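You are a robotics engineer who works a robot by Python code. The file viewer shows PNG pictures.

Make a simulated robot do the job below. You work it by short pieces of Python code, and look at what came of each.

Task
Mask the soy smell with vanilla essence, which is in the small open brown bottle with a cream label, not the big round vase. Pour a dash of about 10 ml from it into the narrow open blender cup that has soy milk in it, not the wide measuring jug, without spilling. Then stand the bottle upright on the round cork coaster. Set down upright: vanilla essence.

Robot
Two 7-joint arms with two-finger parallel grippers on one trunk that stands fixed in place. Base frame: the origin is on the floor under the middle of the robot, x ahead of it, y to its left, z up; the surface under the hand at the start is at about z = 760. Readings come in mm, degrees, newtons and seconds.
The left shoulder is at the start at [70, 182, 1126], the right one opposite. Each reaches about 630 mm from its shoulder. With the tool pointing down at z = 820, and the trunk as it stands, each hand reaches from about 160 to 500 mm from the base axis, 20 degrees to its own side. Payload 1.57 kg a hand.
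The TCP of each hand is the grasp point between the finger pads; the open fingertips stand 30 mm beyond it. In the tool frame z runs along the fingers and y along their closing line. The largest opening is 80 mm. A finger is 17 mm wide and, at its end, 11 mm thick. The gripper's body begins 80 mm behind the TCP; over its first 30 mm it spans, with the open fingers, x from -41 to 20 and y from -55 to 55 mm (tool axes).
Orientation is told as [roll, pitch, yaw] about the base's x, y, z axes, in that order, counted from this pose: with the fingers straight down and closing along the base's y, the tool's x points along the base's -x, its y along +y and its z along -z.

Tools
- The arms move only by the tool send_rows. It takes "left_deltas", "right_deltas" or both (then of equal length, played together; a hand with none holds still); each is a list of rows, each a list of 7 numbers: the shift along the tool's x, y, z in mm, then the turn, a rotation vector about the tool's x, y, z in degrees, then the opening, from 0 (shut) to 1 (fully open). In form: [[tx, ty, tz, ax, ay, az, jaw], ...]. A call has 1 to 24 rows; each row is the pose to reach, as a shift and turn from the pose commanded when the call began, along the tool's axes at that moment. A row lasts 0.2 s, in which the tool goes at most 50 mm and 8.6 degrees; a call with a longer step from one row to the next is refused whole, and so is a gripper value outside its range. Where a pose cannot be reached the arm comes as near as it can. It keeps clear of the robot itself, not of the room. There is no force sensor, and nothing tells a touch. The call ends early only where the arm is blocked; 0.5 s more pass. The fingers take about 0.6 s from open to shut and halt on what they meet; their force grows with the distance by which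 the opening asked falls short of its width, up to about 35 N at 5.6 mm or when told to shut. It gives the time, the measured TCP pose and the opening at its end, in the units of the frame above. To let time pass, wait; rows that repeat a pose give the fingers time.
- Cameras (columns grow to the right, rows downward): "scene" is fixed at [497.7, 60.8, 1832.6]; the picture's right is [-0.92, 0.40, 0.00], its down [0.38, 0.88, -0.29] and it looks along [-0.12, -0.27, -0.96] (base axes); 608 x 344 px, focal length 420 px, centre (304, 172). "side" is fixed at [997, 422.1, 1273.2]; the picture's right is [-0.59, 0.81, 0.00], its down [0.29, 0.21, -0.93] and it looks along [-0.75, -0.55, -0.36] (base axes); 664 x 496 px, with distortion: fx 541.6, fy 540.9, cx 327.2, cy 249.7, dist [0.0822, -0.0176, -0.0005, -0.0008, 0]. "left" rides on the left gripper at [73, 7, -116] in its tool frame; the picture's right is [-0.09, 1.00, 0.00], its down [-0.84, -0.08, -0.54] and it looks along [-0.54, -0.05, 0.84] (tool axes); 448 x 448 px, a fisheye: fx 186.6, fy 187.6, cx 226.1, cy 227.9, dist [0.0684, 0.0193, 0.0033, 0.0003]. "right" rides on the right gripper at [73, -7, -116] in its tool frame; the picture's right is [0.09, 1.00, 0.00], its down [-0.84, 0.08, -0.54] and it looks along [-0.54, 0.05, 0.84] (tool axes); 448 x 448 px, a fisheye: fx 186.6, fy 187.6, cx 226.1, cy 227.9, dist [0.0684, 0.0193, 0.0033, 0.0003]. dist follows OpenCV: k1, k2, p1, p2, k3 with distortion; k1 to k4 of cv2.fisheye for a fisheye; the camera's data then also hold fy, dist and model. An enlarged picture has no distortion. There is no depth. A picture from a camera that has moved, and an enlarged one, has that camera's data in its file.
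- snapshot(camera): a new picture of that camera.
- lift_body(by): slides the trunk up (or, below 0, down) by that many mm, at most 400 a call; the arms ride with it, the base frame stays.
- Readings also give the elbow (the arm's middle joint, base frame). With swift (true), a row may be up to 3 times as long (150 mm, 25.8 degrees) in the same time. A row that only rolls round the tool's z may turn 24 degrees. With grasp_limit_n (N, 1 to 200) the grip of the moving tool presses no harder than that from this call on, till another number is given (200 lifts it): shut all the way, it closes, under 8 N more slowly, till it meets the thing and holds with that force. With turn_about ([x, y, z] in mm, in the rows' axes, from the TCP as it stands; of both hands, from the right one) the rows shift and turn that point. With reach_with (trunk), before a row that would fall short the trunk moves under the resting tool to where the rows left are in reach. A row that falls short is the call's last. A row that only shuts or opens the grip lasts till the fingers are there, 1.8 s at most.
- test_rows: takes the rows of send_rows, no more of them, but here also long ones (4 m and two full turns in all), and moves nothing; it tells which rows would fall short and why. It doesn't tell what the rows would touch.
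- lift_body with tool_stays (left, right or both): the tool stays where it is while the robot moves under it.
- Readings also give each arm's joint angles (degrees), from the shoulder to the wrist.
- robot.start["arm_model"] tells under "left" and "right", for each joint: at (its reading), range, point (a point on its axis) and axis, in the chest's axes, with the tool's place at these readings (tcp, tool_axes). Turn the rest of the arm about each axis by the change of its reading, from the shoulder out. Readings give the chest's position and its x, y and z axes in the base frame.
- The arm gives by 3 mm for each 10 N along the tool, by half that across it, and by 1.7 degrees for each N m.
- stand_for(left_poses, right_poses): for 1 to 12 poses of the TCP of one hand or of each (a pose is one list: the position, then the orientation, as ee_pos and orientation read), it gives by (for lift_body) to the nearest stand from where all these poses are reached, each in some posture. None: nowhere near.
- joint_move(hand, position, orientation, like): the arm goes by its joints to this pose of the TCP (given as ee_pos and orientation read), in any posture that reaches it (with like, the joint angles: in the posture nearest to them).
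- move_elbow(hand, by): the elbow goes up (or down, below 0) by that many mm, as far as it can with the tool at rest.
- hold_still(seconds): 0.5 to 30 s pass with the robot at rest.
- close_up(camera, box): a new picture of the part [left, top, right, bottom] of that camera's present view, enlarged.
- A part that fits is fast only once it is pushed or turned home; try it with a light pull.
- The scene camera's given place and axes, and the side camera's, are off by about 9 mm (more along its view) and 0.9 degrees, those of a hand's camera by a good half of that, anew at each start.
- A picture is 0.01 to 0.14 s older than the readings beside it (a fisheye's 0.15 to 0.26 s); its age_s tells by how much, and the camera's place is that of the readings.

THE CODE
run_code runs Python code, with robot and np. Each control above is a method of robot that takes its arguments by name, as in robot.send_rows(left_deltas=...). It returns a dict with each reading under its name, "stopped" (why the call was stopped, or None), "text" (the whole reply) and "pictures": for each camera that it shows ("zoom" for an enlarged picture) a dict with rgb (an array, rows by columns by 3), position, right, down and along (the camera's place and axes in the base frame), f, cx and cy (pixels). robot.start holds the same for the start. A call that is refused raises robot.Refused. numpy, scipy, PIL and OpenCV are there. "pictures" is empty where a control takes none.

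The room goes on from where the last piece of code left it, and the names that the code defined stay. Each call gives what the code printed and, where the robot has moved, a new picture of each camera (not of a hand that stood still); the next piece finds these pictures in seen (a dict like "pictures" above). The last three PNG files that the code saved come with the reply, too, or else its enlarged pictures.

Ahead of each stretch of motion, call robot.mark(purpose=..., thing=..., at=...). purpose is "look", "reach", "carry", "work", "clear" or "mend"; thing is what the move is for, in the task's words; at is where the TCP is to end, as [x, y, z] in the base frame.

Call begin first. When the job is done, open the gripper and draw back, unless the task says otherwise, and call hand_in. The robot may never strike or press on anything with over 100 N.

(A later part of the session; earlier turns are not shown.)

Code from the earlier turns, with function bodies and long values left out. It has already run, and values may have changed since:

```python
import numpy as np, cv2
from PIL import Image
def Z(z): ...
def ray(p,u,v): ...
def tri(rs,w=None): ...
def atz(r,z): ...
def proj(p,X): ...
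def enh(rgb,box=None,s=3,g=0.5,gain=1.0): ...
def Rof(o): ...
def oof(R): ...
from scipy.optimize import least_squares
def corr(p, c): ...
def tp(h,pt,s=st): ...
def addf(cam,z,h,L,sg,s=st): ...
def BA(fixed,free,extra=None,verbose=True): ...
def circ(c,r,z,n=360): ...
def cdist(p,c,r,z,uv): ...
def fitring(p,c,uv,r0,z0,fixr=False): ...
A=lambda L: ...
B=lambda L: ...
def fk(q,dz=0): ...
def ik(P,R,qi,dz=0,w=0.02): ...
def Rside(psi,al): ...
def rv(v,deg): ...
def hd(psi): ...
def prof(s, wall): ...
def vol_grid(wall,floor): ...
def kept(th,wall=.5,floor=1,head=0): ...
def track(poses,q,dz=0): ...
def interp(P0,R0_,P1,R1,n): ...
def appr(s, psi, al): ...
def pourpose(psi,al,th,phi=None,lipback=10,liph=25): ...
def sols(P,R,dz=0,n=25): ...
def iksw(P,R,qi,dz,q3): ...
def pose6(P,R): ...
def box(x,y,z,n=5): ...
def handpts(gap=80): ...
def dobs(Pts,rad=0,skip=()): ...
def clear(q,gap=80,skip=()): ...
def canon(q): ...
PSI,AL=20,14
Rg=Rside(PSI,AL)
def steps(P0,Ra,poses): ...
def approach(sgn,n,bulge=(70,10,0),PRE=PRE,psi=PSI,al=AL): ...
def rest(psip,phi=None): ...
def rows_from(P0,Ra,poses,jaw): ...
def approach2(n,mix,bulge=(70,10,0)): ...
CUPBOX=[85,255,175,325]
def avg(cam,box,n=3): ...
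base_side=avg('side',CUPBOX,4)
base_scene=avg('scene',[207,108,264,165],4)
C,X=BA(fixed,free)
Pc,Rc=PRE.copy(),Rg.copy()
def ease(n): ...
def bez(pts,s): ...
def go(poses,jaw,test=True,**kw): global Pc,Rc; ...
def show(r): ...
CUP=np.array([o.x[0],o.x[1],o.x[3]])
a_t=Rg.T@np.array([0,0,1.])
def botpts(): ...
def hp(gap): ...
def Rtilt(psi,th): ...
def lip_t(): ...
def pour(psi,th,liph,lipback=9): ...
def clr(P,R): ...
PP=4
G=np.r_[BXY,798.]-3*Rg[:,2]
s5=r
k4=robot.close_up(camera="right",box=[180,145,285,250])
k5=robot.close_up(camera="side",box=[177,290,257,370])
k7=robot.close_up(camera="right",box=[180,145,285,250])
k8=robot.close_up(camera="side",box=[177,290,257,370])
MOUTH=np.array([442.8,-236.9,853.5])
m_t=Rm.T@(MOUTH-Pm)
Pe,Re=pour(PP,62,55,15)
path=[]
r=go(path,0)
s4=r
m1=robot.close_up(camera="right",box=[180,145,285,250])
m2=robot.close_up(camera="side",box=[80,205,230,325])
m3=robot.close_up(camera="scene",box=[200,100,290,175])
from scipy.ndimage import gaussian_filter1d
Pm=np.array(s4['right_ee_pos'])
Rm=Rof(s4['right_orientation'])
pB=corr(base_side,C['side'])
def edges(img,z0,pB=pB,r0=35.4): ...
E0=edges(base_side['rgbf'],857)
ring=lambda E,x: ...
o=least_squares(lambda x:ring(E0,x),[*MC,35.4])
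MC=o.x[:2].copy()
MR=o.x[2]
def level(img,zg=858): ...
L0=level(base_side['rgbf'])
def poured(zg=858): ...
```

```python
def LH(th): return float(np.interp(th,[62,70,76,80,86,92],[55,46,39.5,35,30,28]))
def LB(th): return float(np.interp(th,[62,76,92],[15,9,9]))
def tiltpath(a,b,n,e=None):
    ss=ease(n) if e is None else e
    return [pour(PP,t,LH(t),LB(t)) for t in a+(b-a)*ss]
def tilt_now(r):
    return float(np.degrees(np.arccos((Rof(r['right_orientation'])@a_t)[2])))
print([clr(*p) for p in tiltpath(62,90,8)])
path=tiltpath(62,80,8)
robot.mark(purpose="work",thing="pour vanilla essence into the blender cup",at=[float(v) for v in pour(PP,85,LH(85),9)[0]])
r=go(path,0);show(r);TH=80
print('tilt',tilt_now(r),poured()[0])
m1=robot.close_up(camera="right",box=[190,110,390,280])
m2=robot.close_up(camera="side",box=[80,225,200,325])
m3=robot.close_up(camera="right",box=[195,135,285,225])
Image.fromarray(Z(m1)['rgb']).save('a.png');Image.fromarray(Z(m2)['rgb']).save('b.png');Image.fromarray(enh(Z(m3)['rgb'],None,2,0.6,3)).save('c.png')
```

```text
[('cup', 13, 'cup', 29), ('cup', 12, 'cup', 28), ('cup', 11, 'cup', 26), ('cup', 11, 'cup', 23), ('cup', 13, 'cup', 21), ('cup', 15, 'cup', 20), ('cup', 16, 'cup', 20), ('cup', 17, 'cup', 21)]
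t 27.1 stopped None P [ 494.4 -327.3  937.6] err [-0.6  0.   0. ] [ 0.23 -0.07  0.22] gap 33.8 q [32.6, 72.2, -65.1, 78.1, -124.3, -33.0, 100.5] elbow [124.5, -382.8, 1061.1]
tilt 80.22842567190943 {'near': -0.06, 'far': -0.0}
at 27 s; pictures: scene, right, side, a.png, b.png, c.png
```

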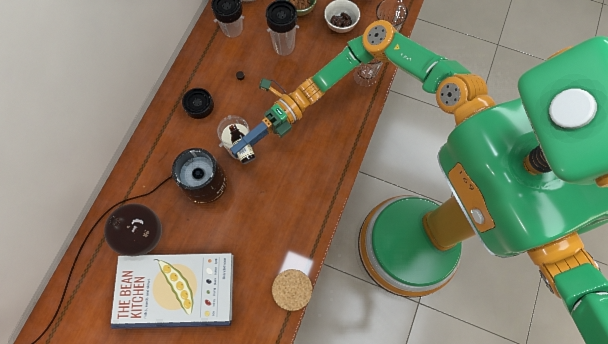

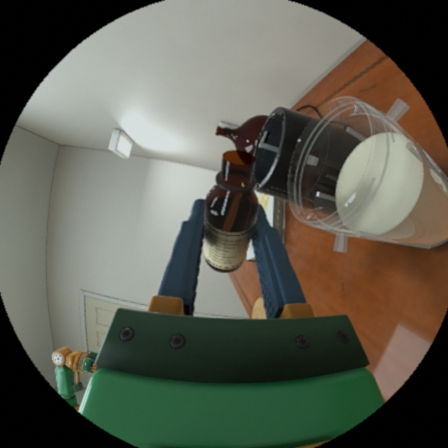

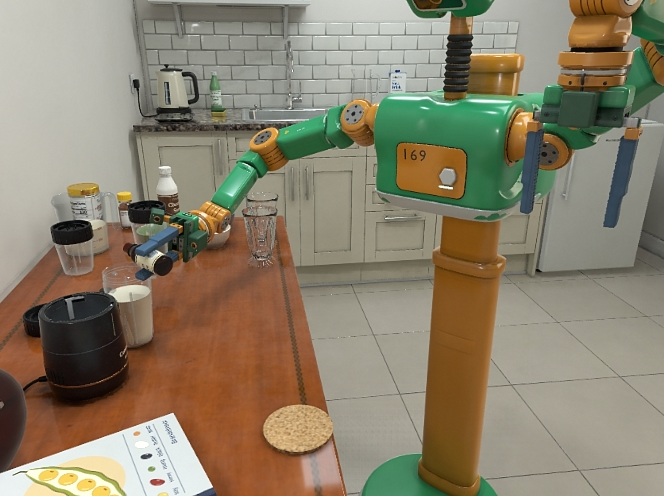

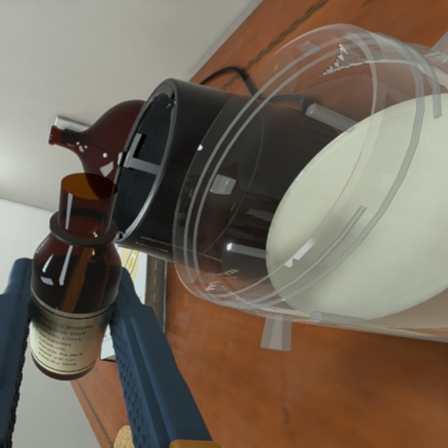

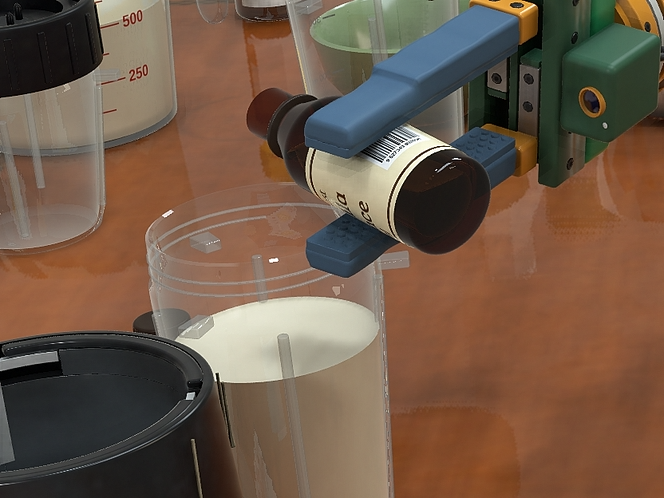

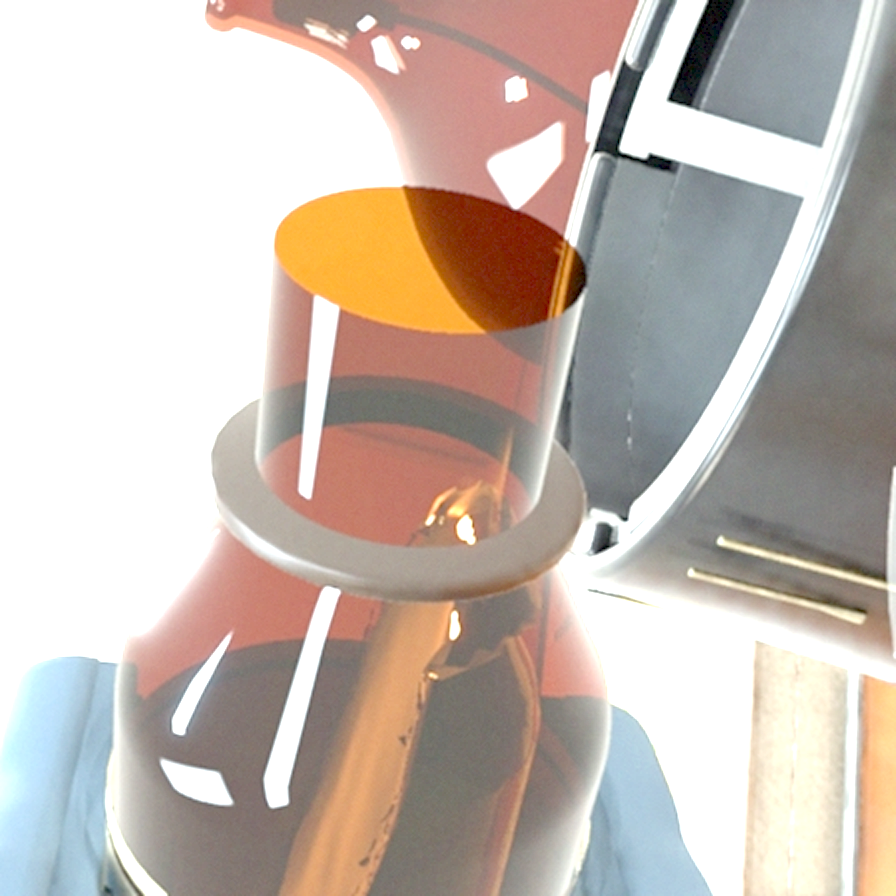

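```python
def look():
    m1=robot.close_up(camera="right",box=[190,110,390,280])
    v,p=poured()
    m3=robot.close_up(camera="right",box=[195,135,285,225])
    Image.fromarray(Z(m1)['rgb']).save('a.png');Image.fromarray(p['rgb']).save('b.png');Image.fromarray(enh(Z(m3)['rgb'],None,2,0.6,3)).save('c.png')
    return v
r=go(tiltpath(TH,84.5,5),0,test=False);TH=84.5;show(r)
print('tilt',tilt_now(r),look())
```

```text
t 28.9 stopped None P [ 494.7 -327.7  939. ] err [-0.3 -0.3  0.8] [0.33 0.07 0.14] gap 33.8 q [32.9, 71.9, -65.7, 77.5, -124.0, -34.4, 104.9] elbow [123.3, -384.5, 1060.2]
tilt 84.83440689207683 {'near': -0.05, 'far': -0.01}
at 29 s; pictures: scene, right, side, a.png, b.png, c.png
```

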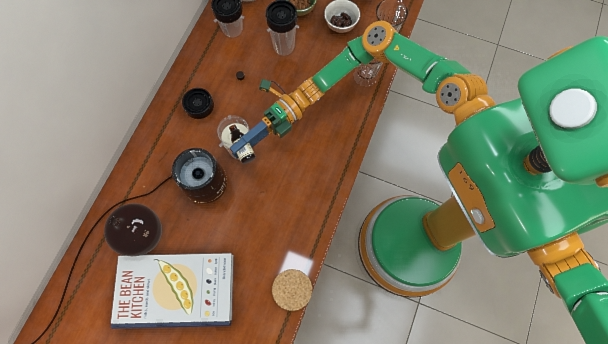

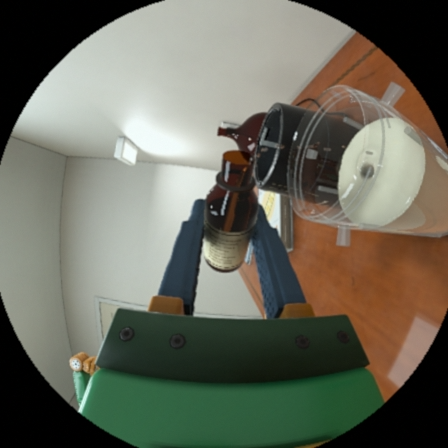

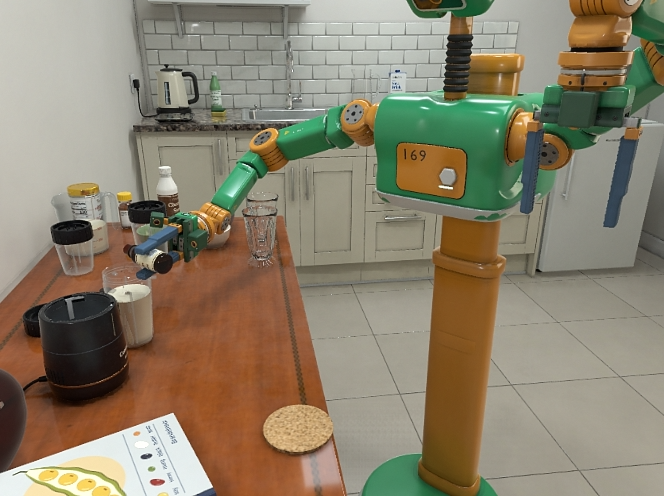

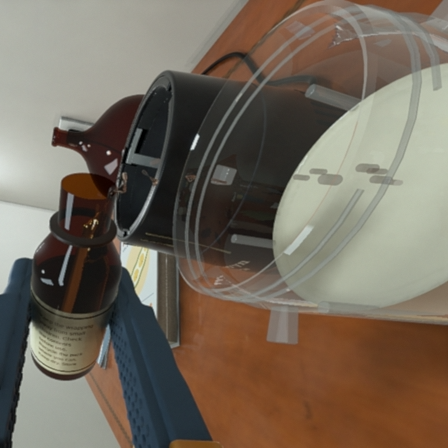

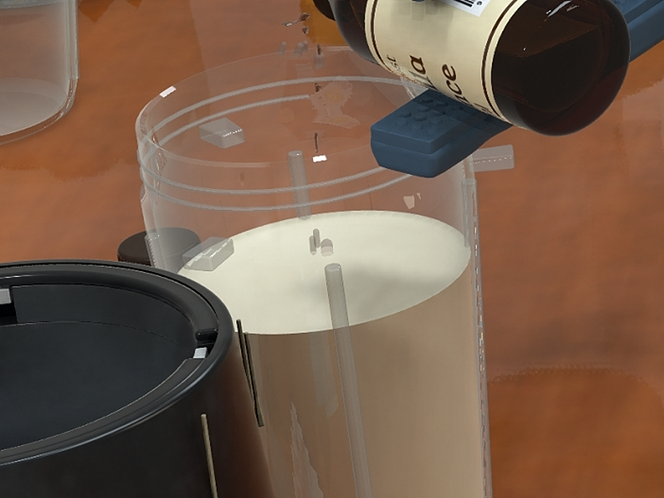

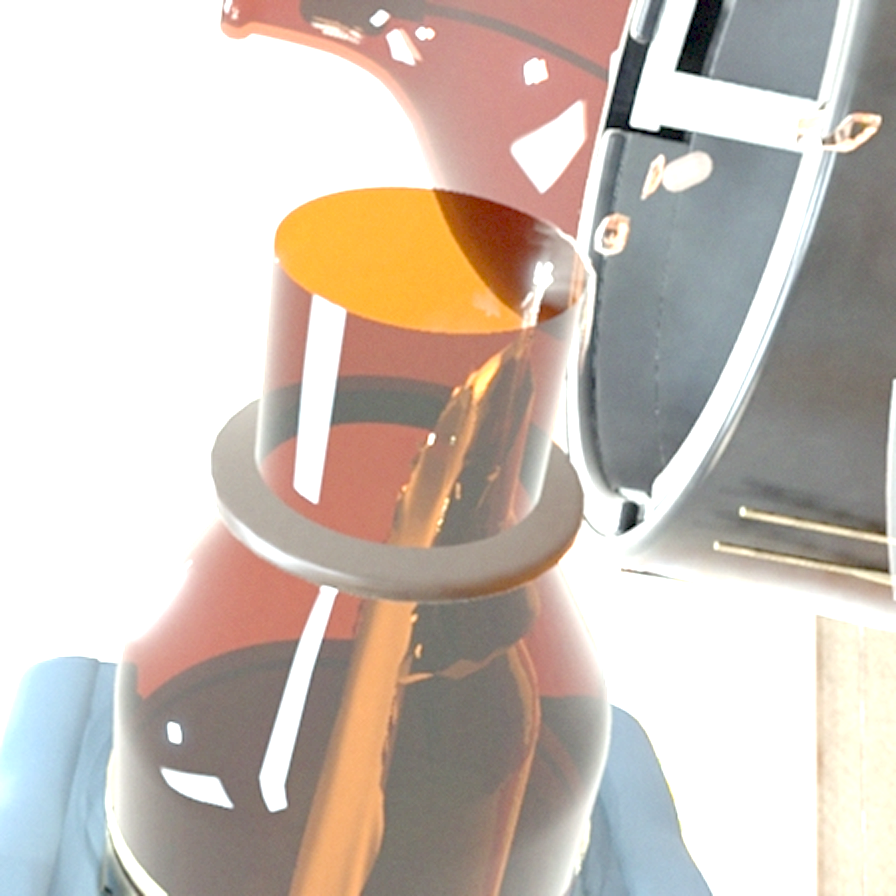

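```python
print(look(), robot.snapshot(camera='side')['text'])
```

```text
{'near': 2.62, 'far': -0.04} taken
at 35 s; pictures: a.png, b.png, c.png
```

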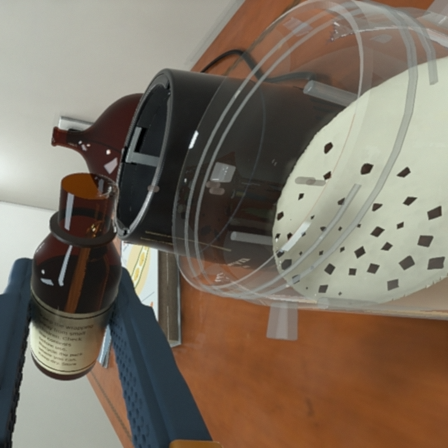

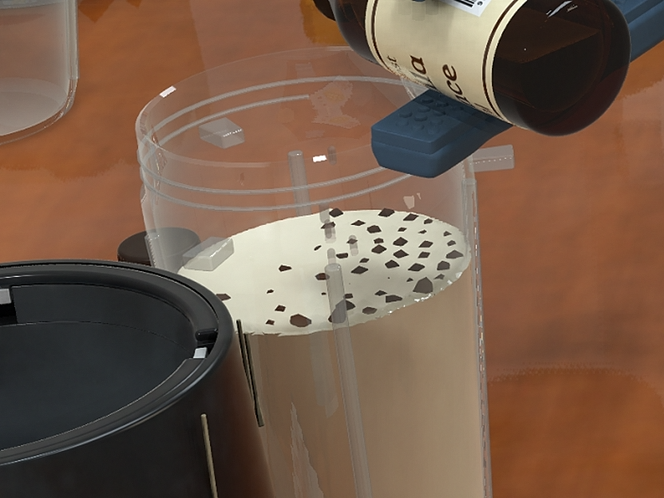

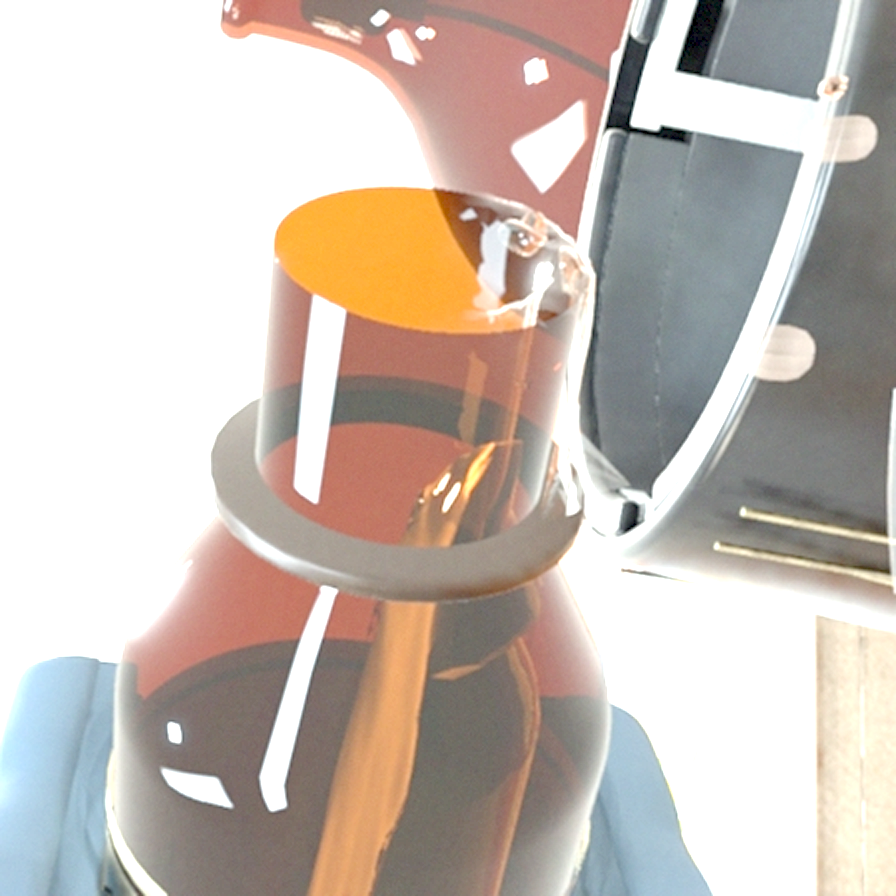

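```python
import os,glob
fs=sorted(glob.glob('*_zoom.png'));print(fs[-14:])
now=robot.close_up(camera="right",box=[195,135,285,225]);print(now['text'])
nowb=robot.close_up(camera="right",box=[180,160,290,270])
vv,pcup=poured();print(vv)
Image.fromarray(enh(Z(now)['rgb'],None,2,0.6,3)).save('a.png')
Image.fromarray(enh(Z(nowb)['rgb'],None,2,0.6,2.5)).save('b.png')
Image.fromarray(pcup['rgb']).save('c.png')
```

```text
[]
4.54 times; it has an f, cx and cy of its own
{'near': 14.15, 'far': 7.71}
at 39 s; pictures: a.png, b.png, c.png
```

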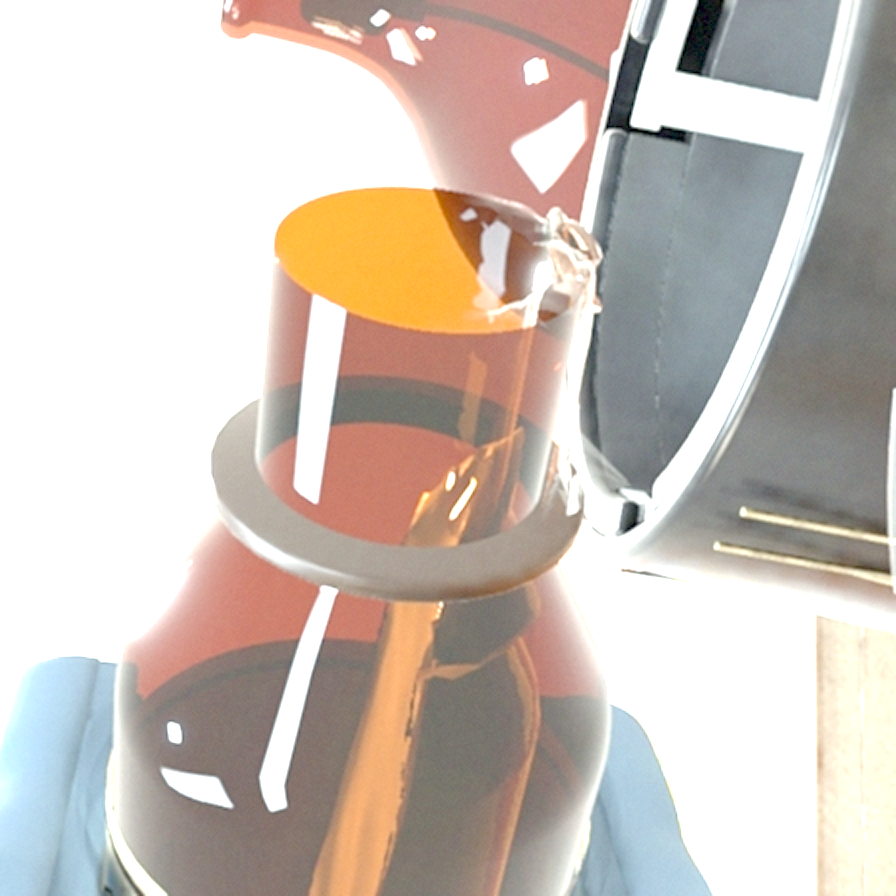

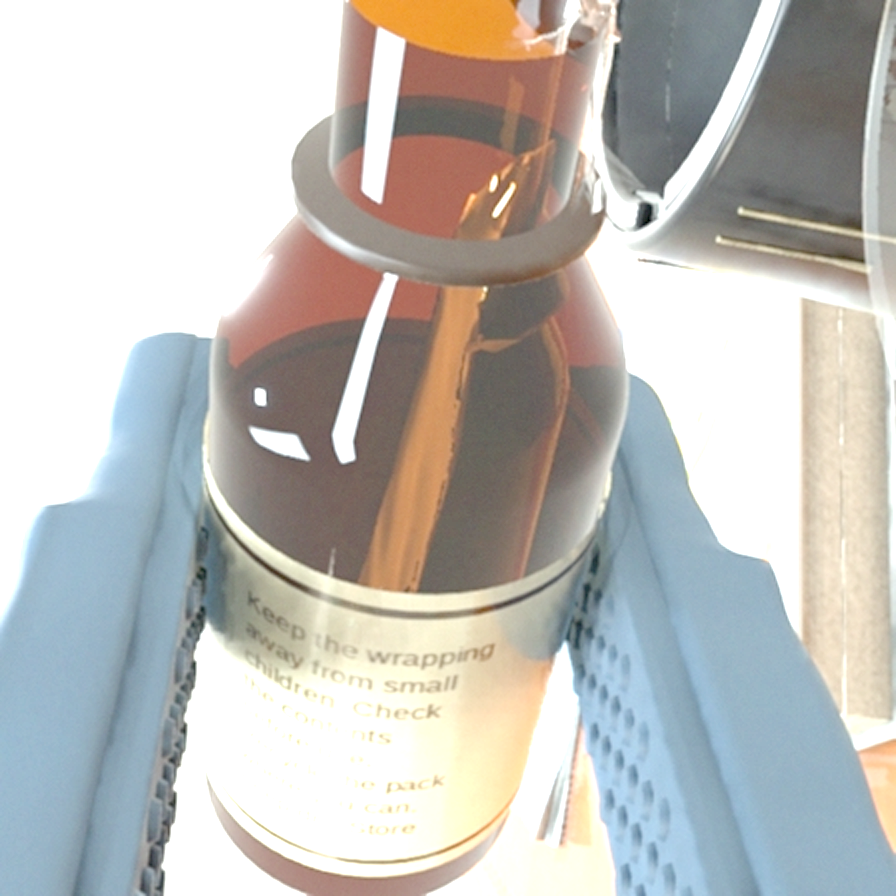

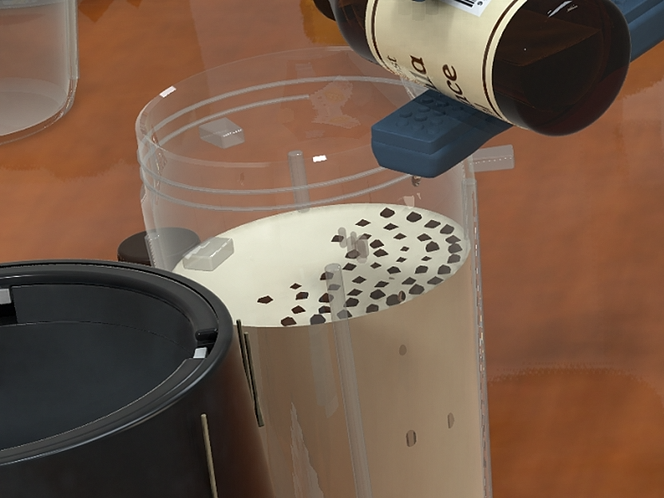

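```python
P1,R1=pour(PP,80,45,-13)
Pa,Ra=Pc.copy(),Rc.copy()
path=[(bez([Pa,Pa+[0,-2,8],P1],s),Rtilt(PP,TH+(80-TH)*min(1,s*1.6))) for s in ease(5)]
robot.mark(purpose="mend",thing="vanilla essence bottle over the blender cup",at=[float(v) for v in P1])
cl=[clr(*p) for p in path];assert min(c[1] for c in cl)>=8,cl
r=go(path,0,test=False);TH=80;show(r);print(cl)
q1=robot.close_up(camera="right",box=[195,135,285,225])
vv,pcup=poured();print(vv)
q2=robot.close_up(camera="side",box=[90,290,200,375])
Image.fromarray(enh(Z(q1)['rgb'],None,2,0.6,3)).save('a.png')
Image.fromarray(pcup['rgb']).save('b.png')
Image.fromarray(Z(q2)['rgb']).save('c.png')
```

```text
t 39.9 stopped None P [ 495.4 -349.5  947.9] err [-1.2 -0.2  0.3] [ 0.23 -0.07 -0.18] gap 33.8 q [36.2, 73.8, -67.4, 74.1, -129.8, -34.7, 109.0] elbow [128.1, -386.1, 1068.1]
[('cup', 14, 'cup', 22), ('cup', 12, 'cup', 25), ('cup', 11, 'cup', 27), ('cup', 11, 'cup', 28), ('cup', 11, 'cup', 27)]
{'near': 15.31, 'far': 7.72}
at 40 s; pictures: scene, right, side, a.png, b.png, c.png
```

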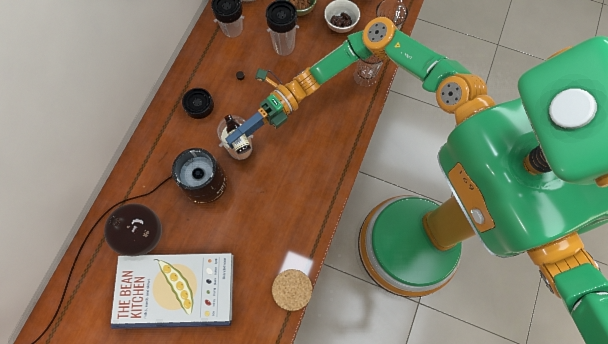

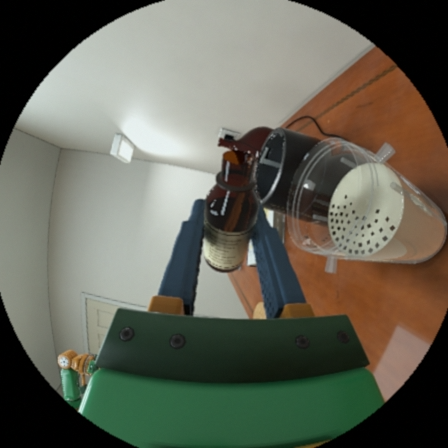

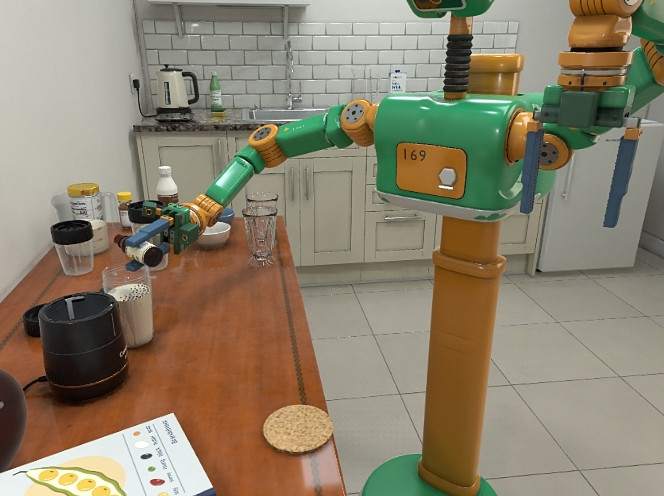

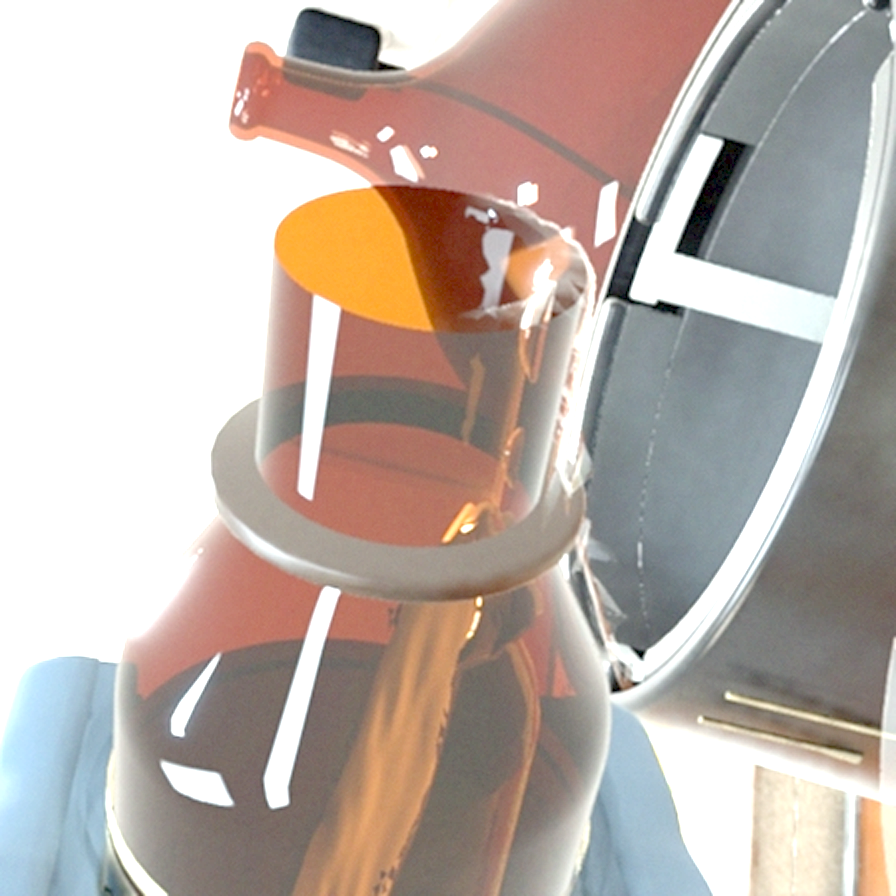

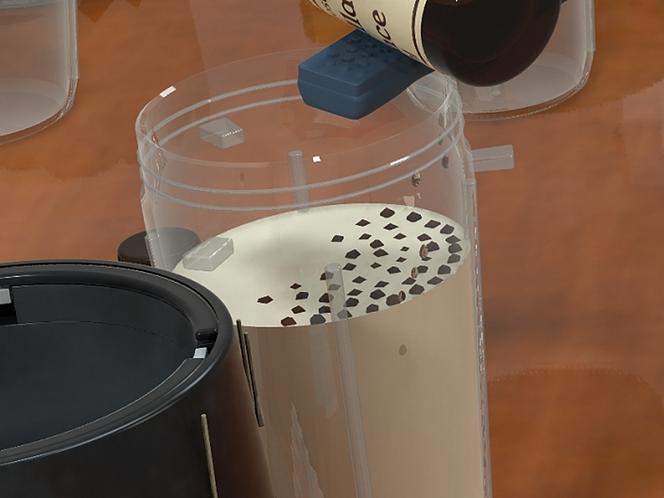

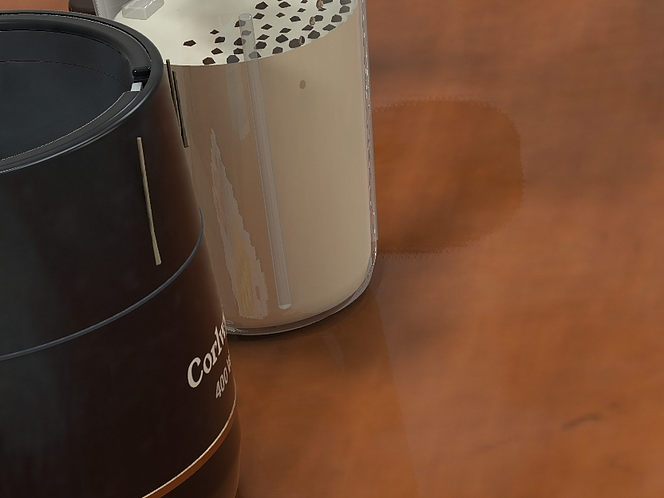

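```python
print(os.getcwd(),os.listdir('.')[:30])
q1=robot.close_up(camera="right",box=[195,135,285,225]);print(q1['text'])
q3=robot.close_up(camera="right",box=[180,160,290,270])
vv,pcup=poured();print(vv)
Image.fromarray(enh(Z(q1)['rgb'],None,2,0.6,3)).save('a.png')
q4=robot.close_up(camera="right",box=[280,130,447,285])
Image.fromarray(enh(Z(q4)['rgb'],None,2,1,1)).save('b.png')
Image.fromarray(pcup['rgb']).save('c.png')
```

```text
/workdir/runs/start0 ['now.json', '.link', '.new', 'base_side.png', 'a.png', '.mark', 'c.png', '.shown', 'printed.txt', 'pics', 'b.png']
4.54 times; it has an f, cx and cy of its own
{'near': 15.31, 'far': 7.72}
at 40 s; pictures: a.png, b.png, c.png
```

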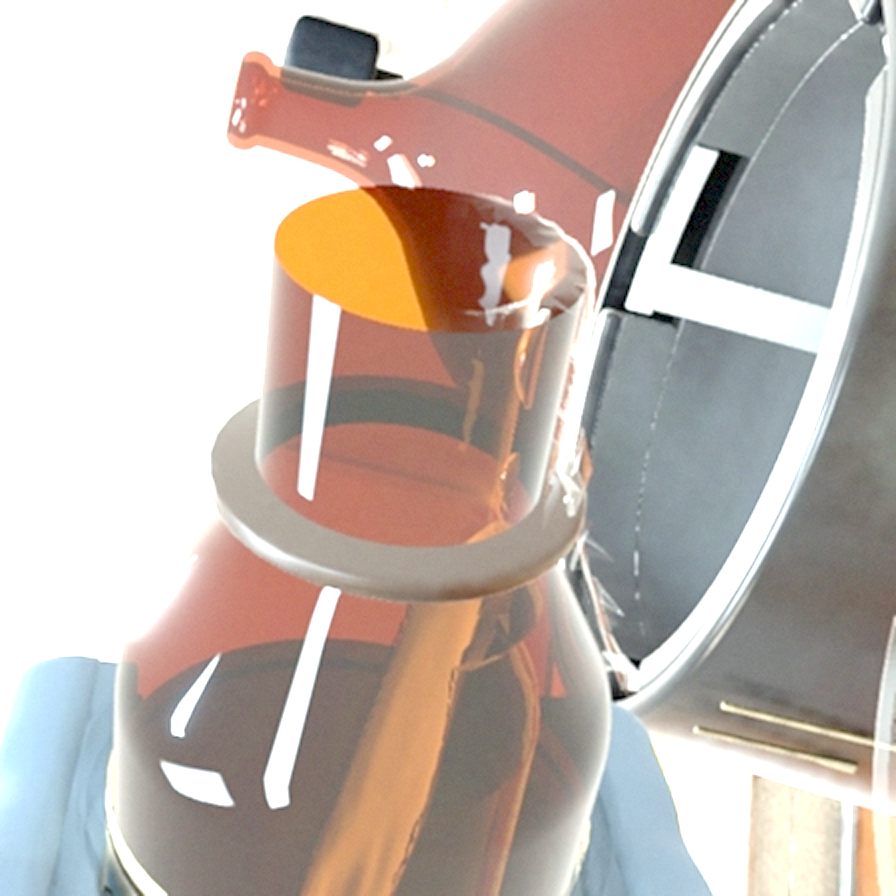

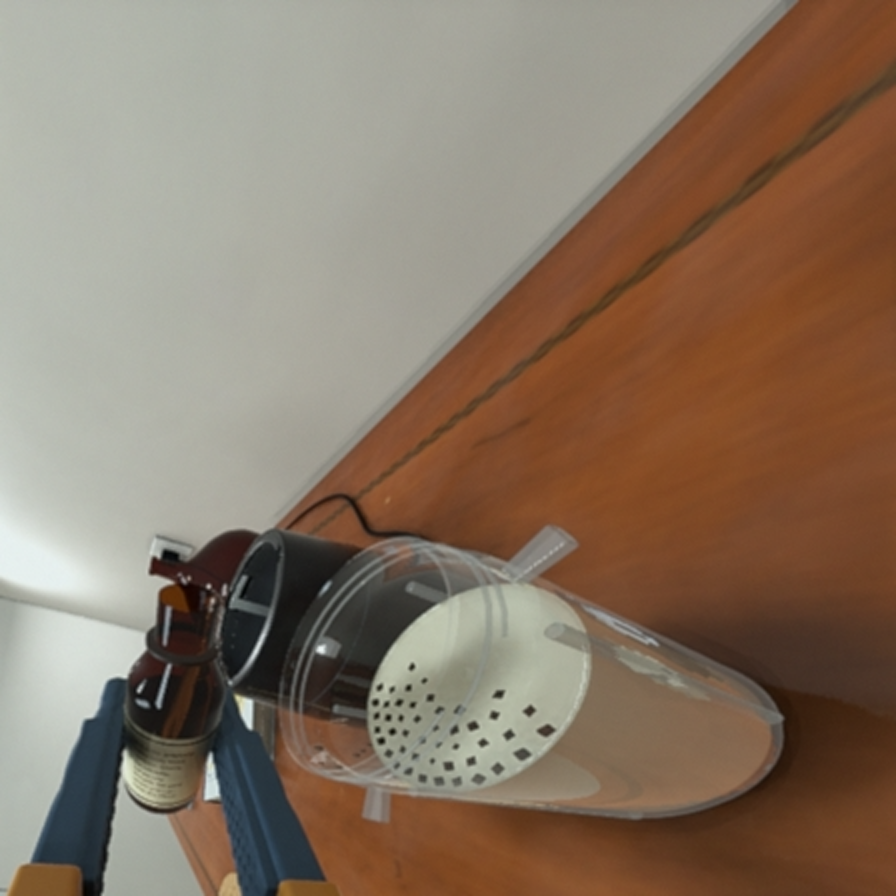

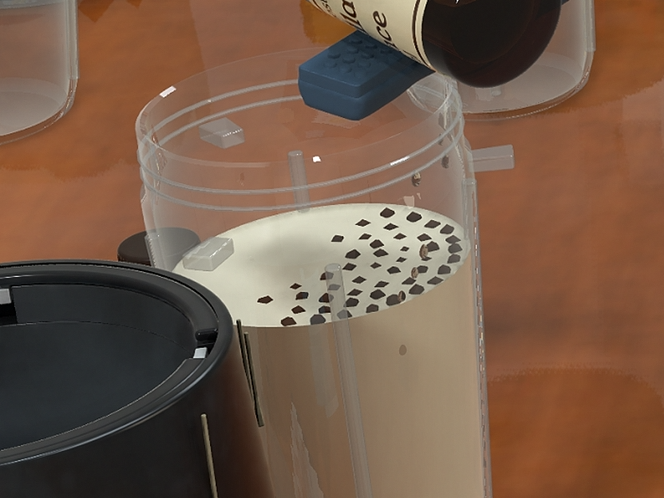

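```python
fs=sorted(f for f in os.listdir('pics') if f.endswith('.png'));print(fs[-45:])
```

```text
['111_right.png', '111_scene.png', '111_side.png', '114_zoom.png', '115_zoom.png', '116_zoom.png', '117_left.png', '117_right.png', '117_scene.png', '117_side.png', '118_zoom.png', '119_zoom.png', '122_zoom.png', '123_zoom.png', '124_zoom.png', '125_zoom.png', '126_left.png', '126_right.png', '126_scene.png', '126_side.png', '128_zoom.png', '129_zoom.png', '130_zoom.png', '131_left.png', '131_right.png', '131_scene.png', '131_side.png', '132_zoom.png', '133_zoom.png', '134_zoom.png', '135_side.png', '136_zoom.png', '137_zoom.png', '138_zoom.png', '140_zoom.png', '141_zoom.png', '142_zoom.png', '143_left.png', '143_right.png', '143_scene.png', '143_side.png', '144_zoom.png', '145_zoom.png', '146_zoom.png', '147_zoom.png']
at 40 s; pictures: none, as the robot has not moved
```

```python
before=np.array(Image.open('pics/125_zoom.png').convert('RGB'));after=Z(q1)['rgb']
def stretch(a,box,s=4): 
    a=a[box[1]:box[3],box[0]:box[2]];a=cv2.GaussianBlur(a,(0,0),0.6);return enh(a,None,s,0.7,3.5)
bx=[120,230,300,448]
Image.fromarray(np.hstack([stretch(before,bx),stretch(after,bx)])).save('a.png')
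pq=corr(Z(q1),C['right'])
s7=r;Pm=np.array(s7['right_ee_pos']);Rm=Rof(s7['right_orientation'])
Mw=Pm+Rm@m_t;aw=Rm@a_t
print(proj(pq,[Mw,Mw-14.5*aw,Mw-41*aw]),tilt_now(s7))
print(Rm.T@(pq['position']-Pm))
```

```text
[[215.66687613 139.56493356]
 [198.71200442 252.09578541]
 [175.19425266 408.18500181]] 80.22842567190945
[  74.82186265   -9.30365085 -107.91008247]
at 40 s; pictures: a.png
```

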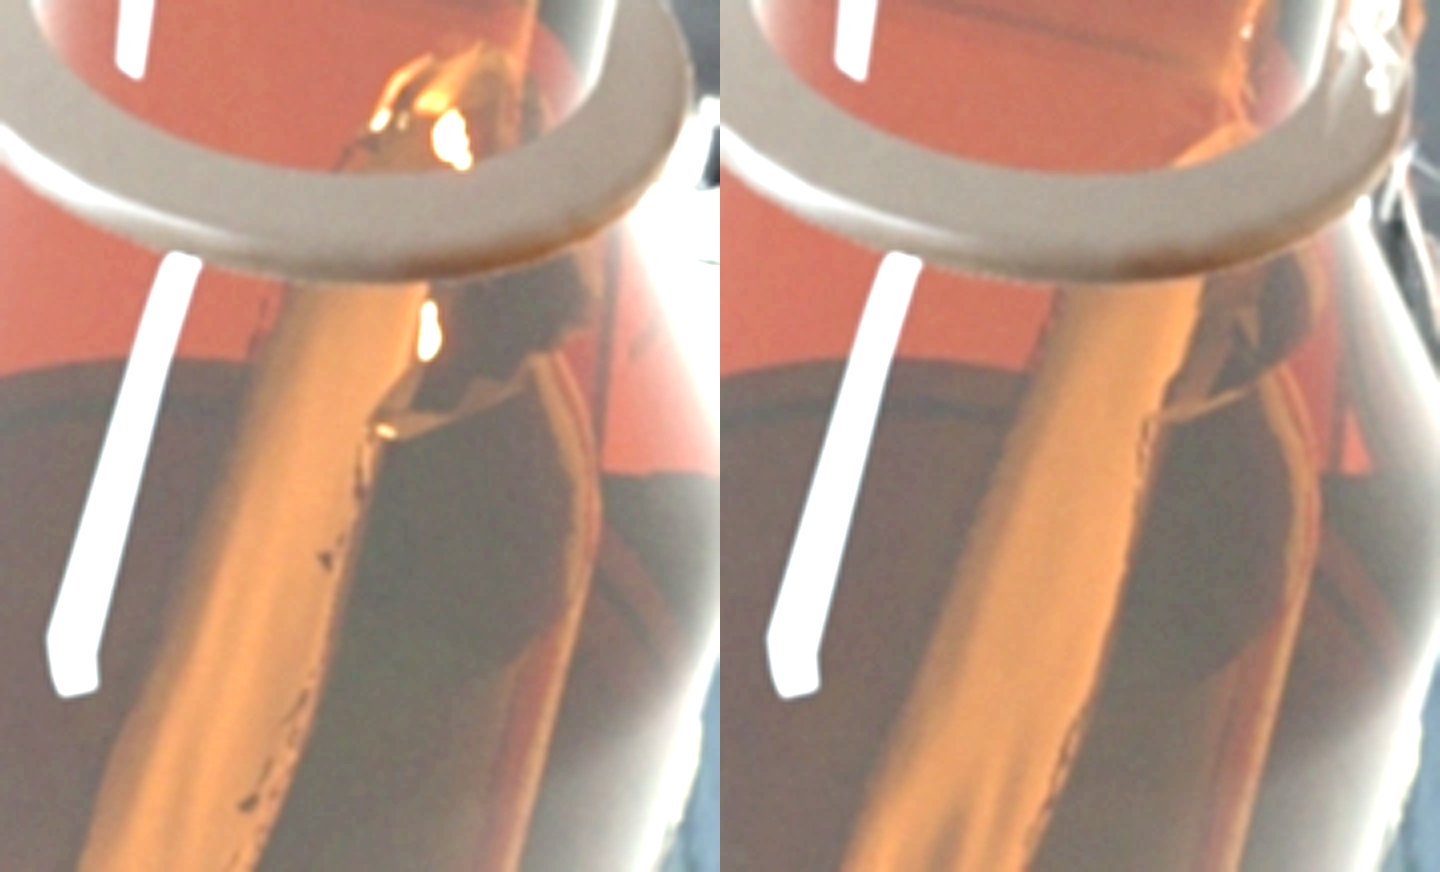

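```python
r=robot.hold_still(seconds=3);show(r)
q1=robot.close_up(camera="right",box=[195,135,285,225])
vv,pcup=poured();print(vv)
q5=robot.close_up(camera="scene",box=[207,108,264,165])
after2=Z(q1)['rgb']
Image.fromarray(np.hstack([stretch(before,bx),stretch(after2,bx)])).save('a.png')
Image.fromarray(np.vstack([base_side['rgb'][170:370,100:520],pcup['rgb'][170:370,100:520]])).resize((1260,1200),Image.BICUBIC).save('b.png')
Image.fromarray(np.vstack([base_scene['rgb'],Z(q5)['rgb']])).save('c.png')
```

```text
t 43.4 stopped None P [ 495.4 -349.2  947.7] err [-1.2  0.1  0.1] [ 0.33 -0.04 -0.28] gap 33.8 q [36.1, 73.8, -67.3, 74.1, -129.7, -34.6, 108.8] elbow [128.1, -386.1, 1068.1]
{'near': 15.31, 'far': 7.71}
at 43 s; pictures: scene, side, a.png, b.png, c.png
```

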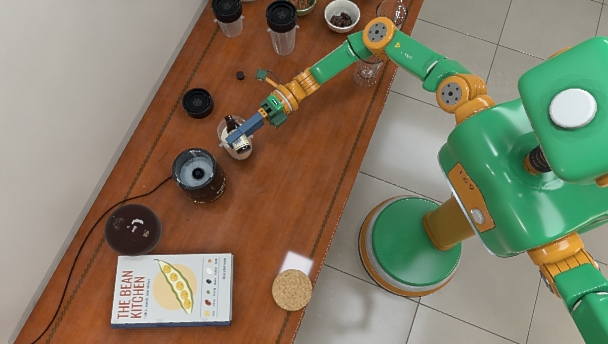

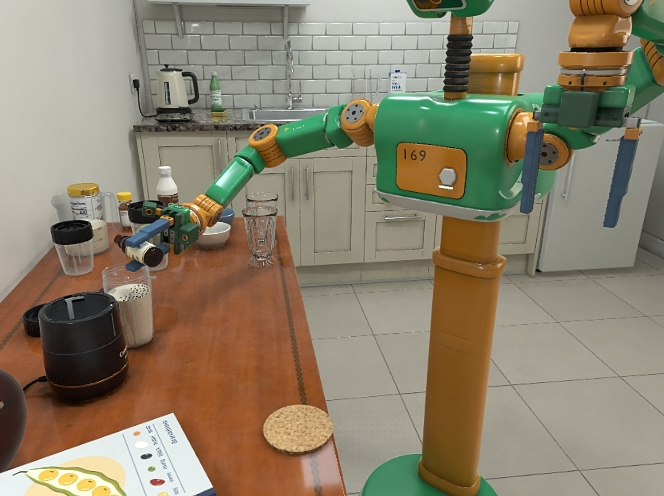

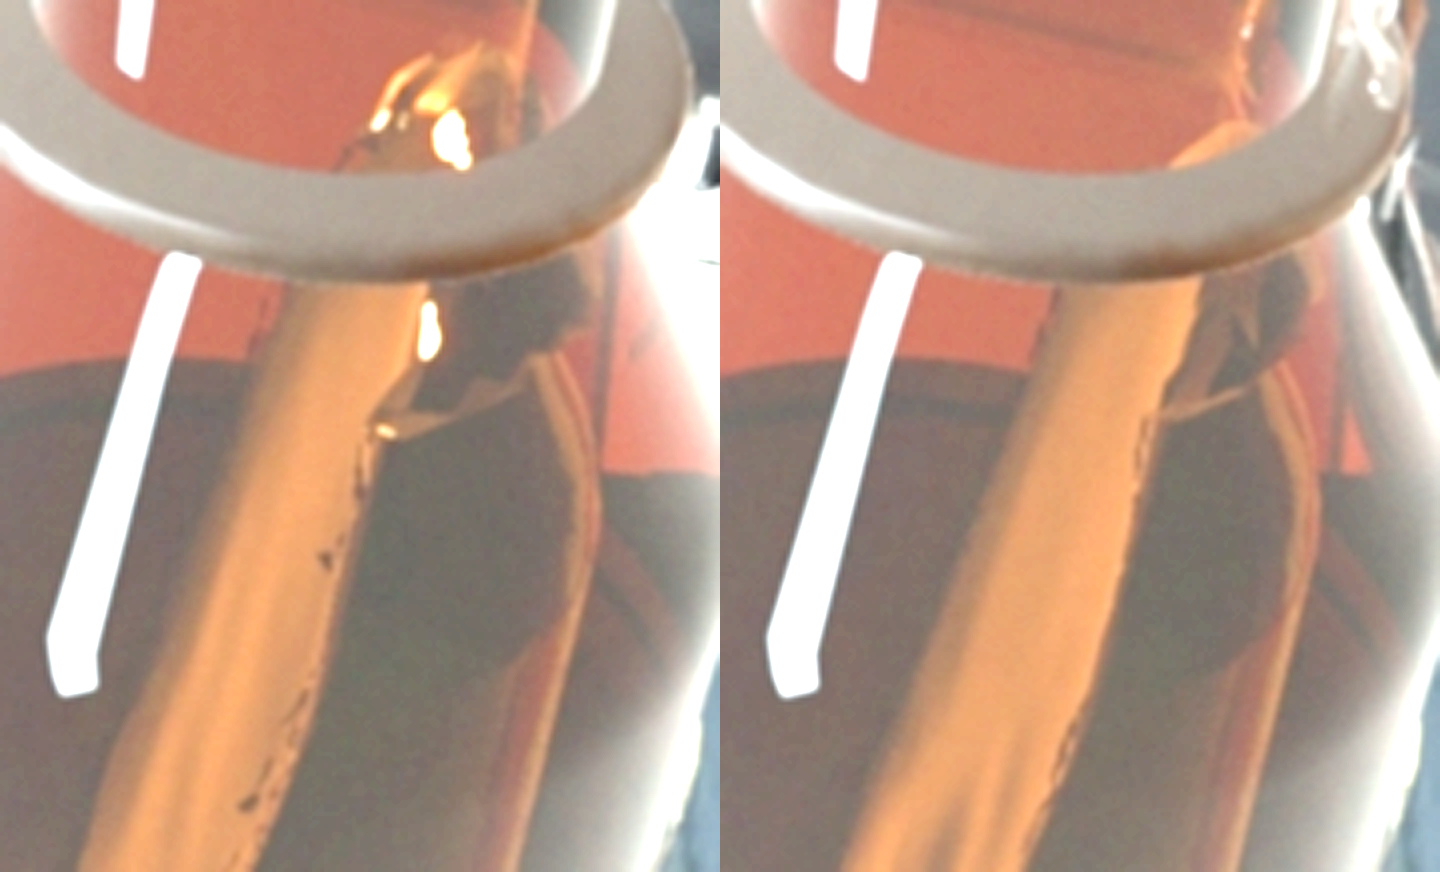

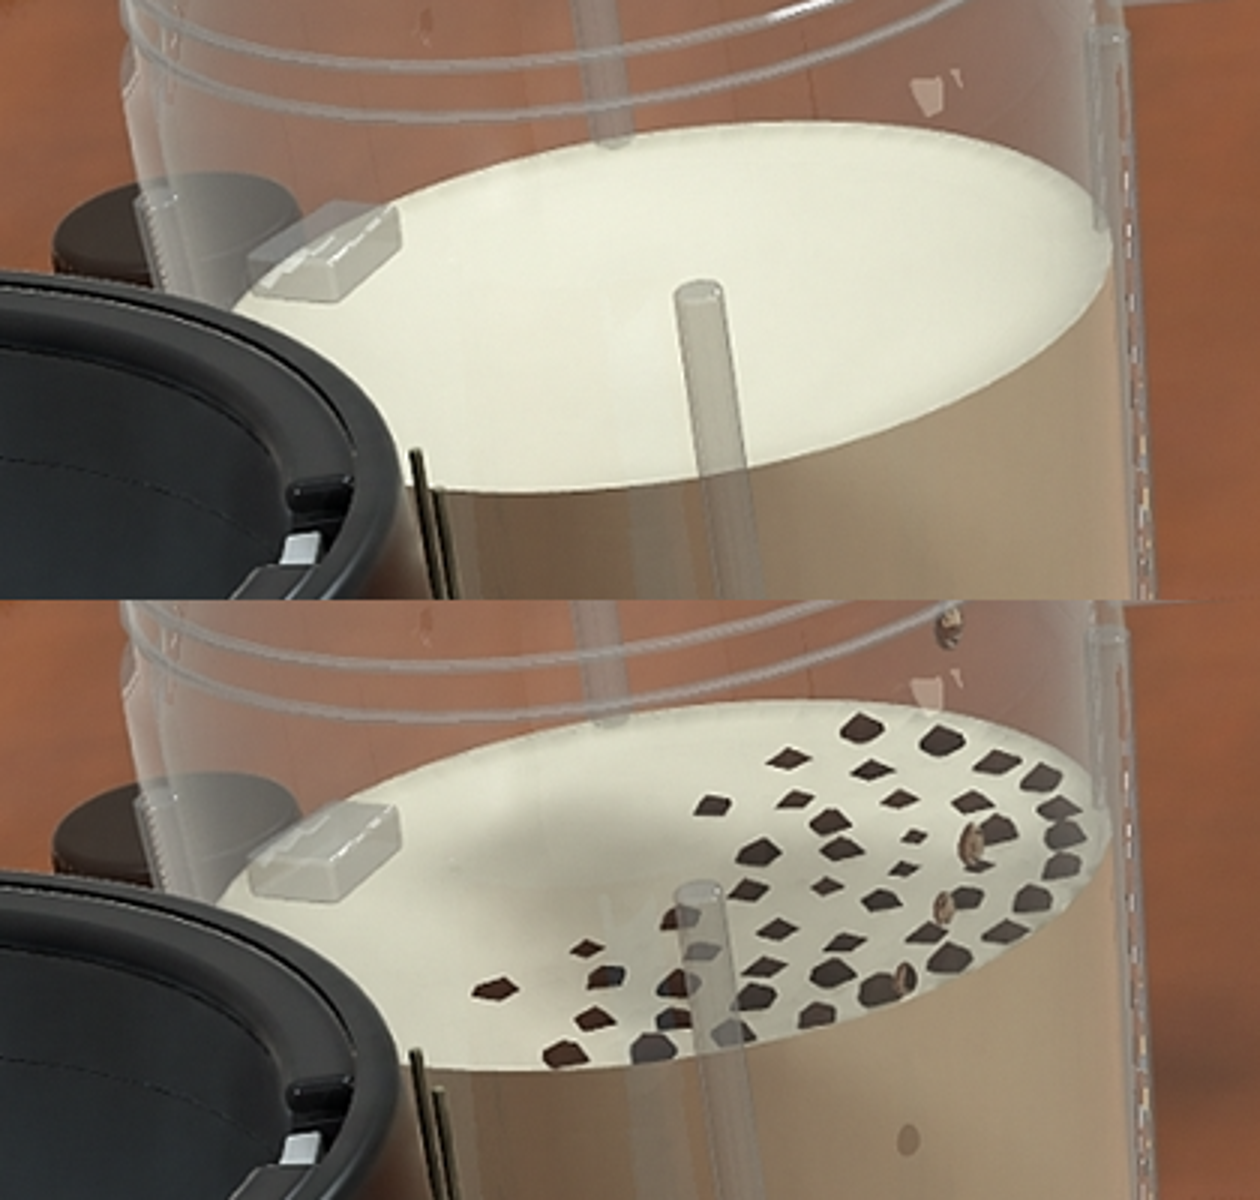

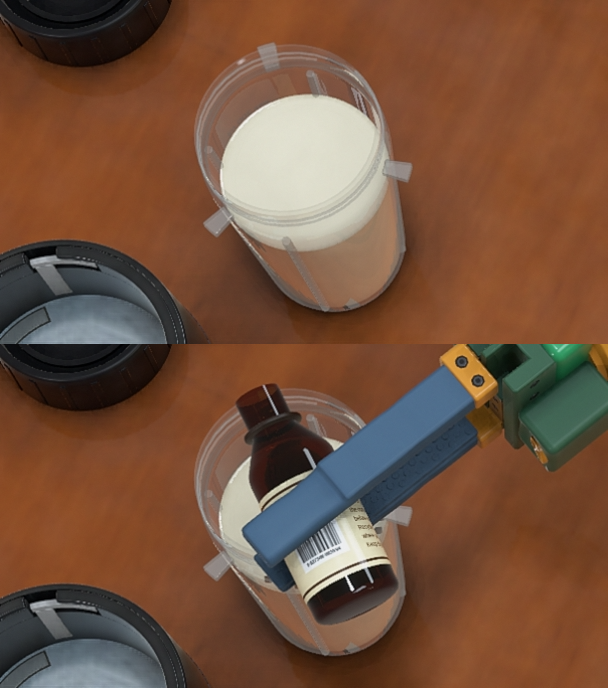

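```python
ims=[np.array(Image.open('pics/%s_zoom.png'%n).convert('RGB')) for n in (130,134,136)]
bx2=[130,150,310,448]
Image.fromarray(np.hstack([stretch(a,bx2,3) for a in ims])).save('a.png')
ims2=[np.array(Image.open('pics/%s_zoom.png'%n).convert('RGB')) for n in (129,133,138)]
Image.fromarray(np.hstack([enh(a,[230,0,480,480],2.4,0.9,1) for a in ims2])).save('b.png')
g=pcup['rgb'].astype(float).mean(2)
mask=np.zeros(g.shape,np.uint8);cv2.fillPoly(mask,[proj(pB,circ(MC,35.5,859.4)).astype(np.int32)],1)
dk=((g<135)&(mask>0)).astype(np.uint8);dk[:,:250]=0
n,lab,stt,cen=cv2.connectedComponentsWithStats(dk)
F=np.array([atz(ray(pB,*c),859.4)[:2] for c,s in zip(cen[1:],stt[1:]) if s[4]>8])
D=np.linalg.norm(F[:,None]-F[None],axis=2)+np.eye(len(F))*99
print(len(F),np.round(np.sort(D.min(1)),1))
# top view
gx,gy=np.meshgrid(np.arange(-38,38,.1),np.arange(-38,38,.1))
uv=proj(pB,np.stack([MC[0]+gx.ravel(),MC[1]+gy.ravel(),np.full(gx.size,859.4)],1)).astype(np.float32)
Image.fromarray(cv2.remap(pcup['rgb'],uv[:,0].reshape(gx.shape),uv[:,1].reshape(gx.shape),cv2.INTER_CUBIC)).save('c.png')
```

```text
39 [ 5.1  5.1  5.7  5.7  5.7  5.7  5.8  5.8  5.8  5.8  5.9  5.9  5.9  6.   6.1  6.1  6.1  6.1  6.2  6.2  6.3  6.3  6.4  6.4  6.4  6.4  6.4  6.4  6.4
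  6.7  6.8  6.8  6.8  6.9  7.2  7.4  7.4  8.6 13.3]
at 43 s; pictures: a.png, b.png, c.png
```

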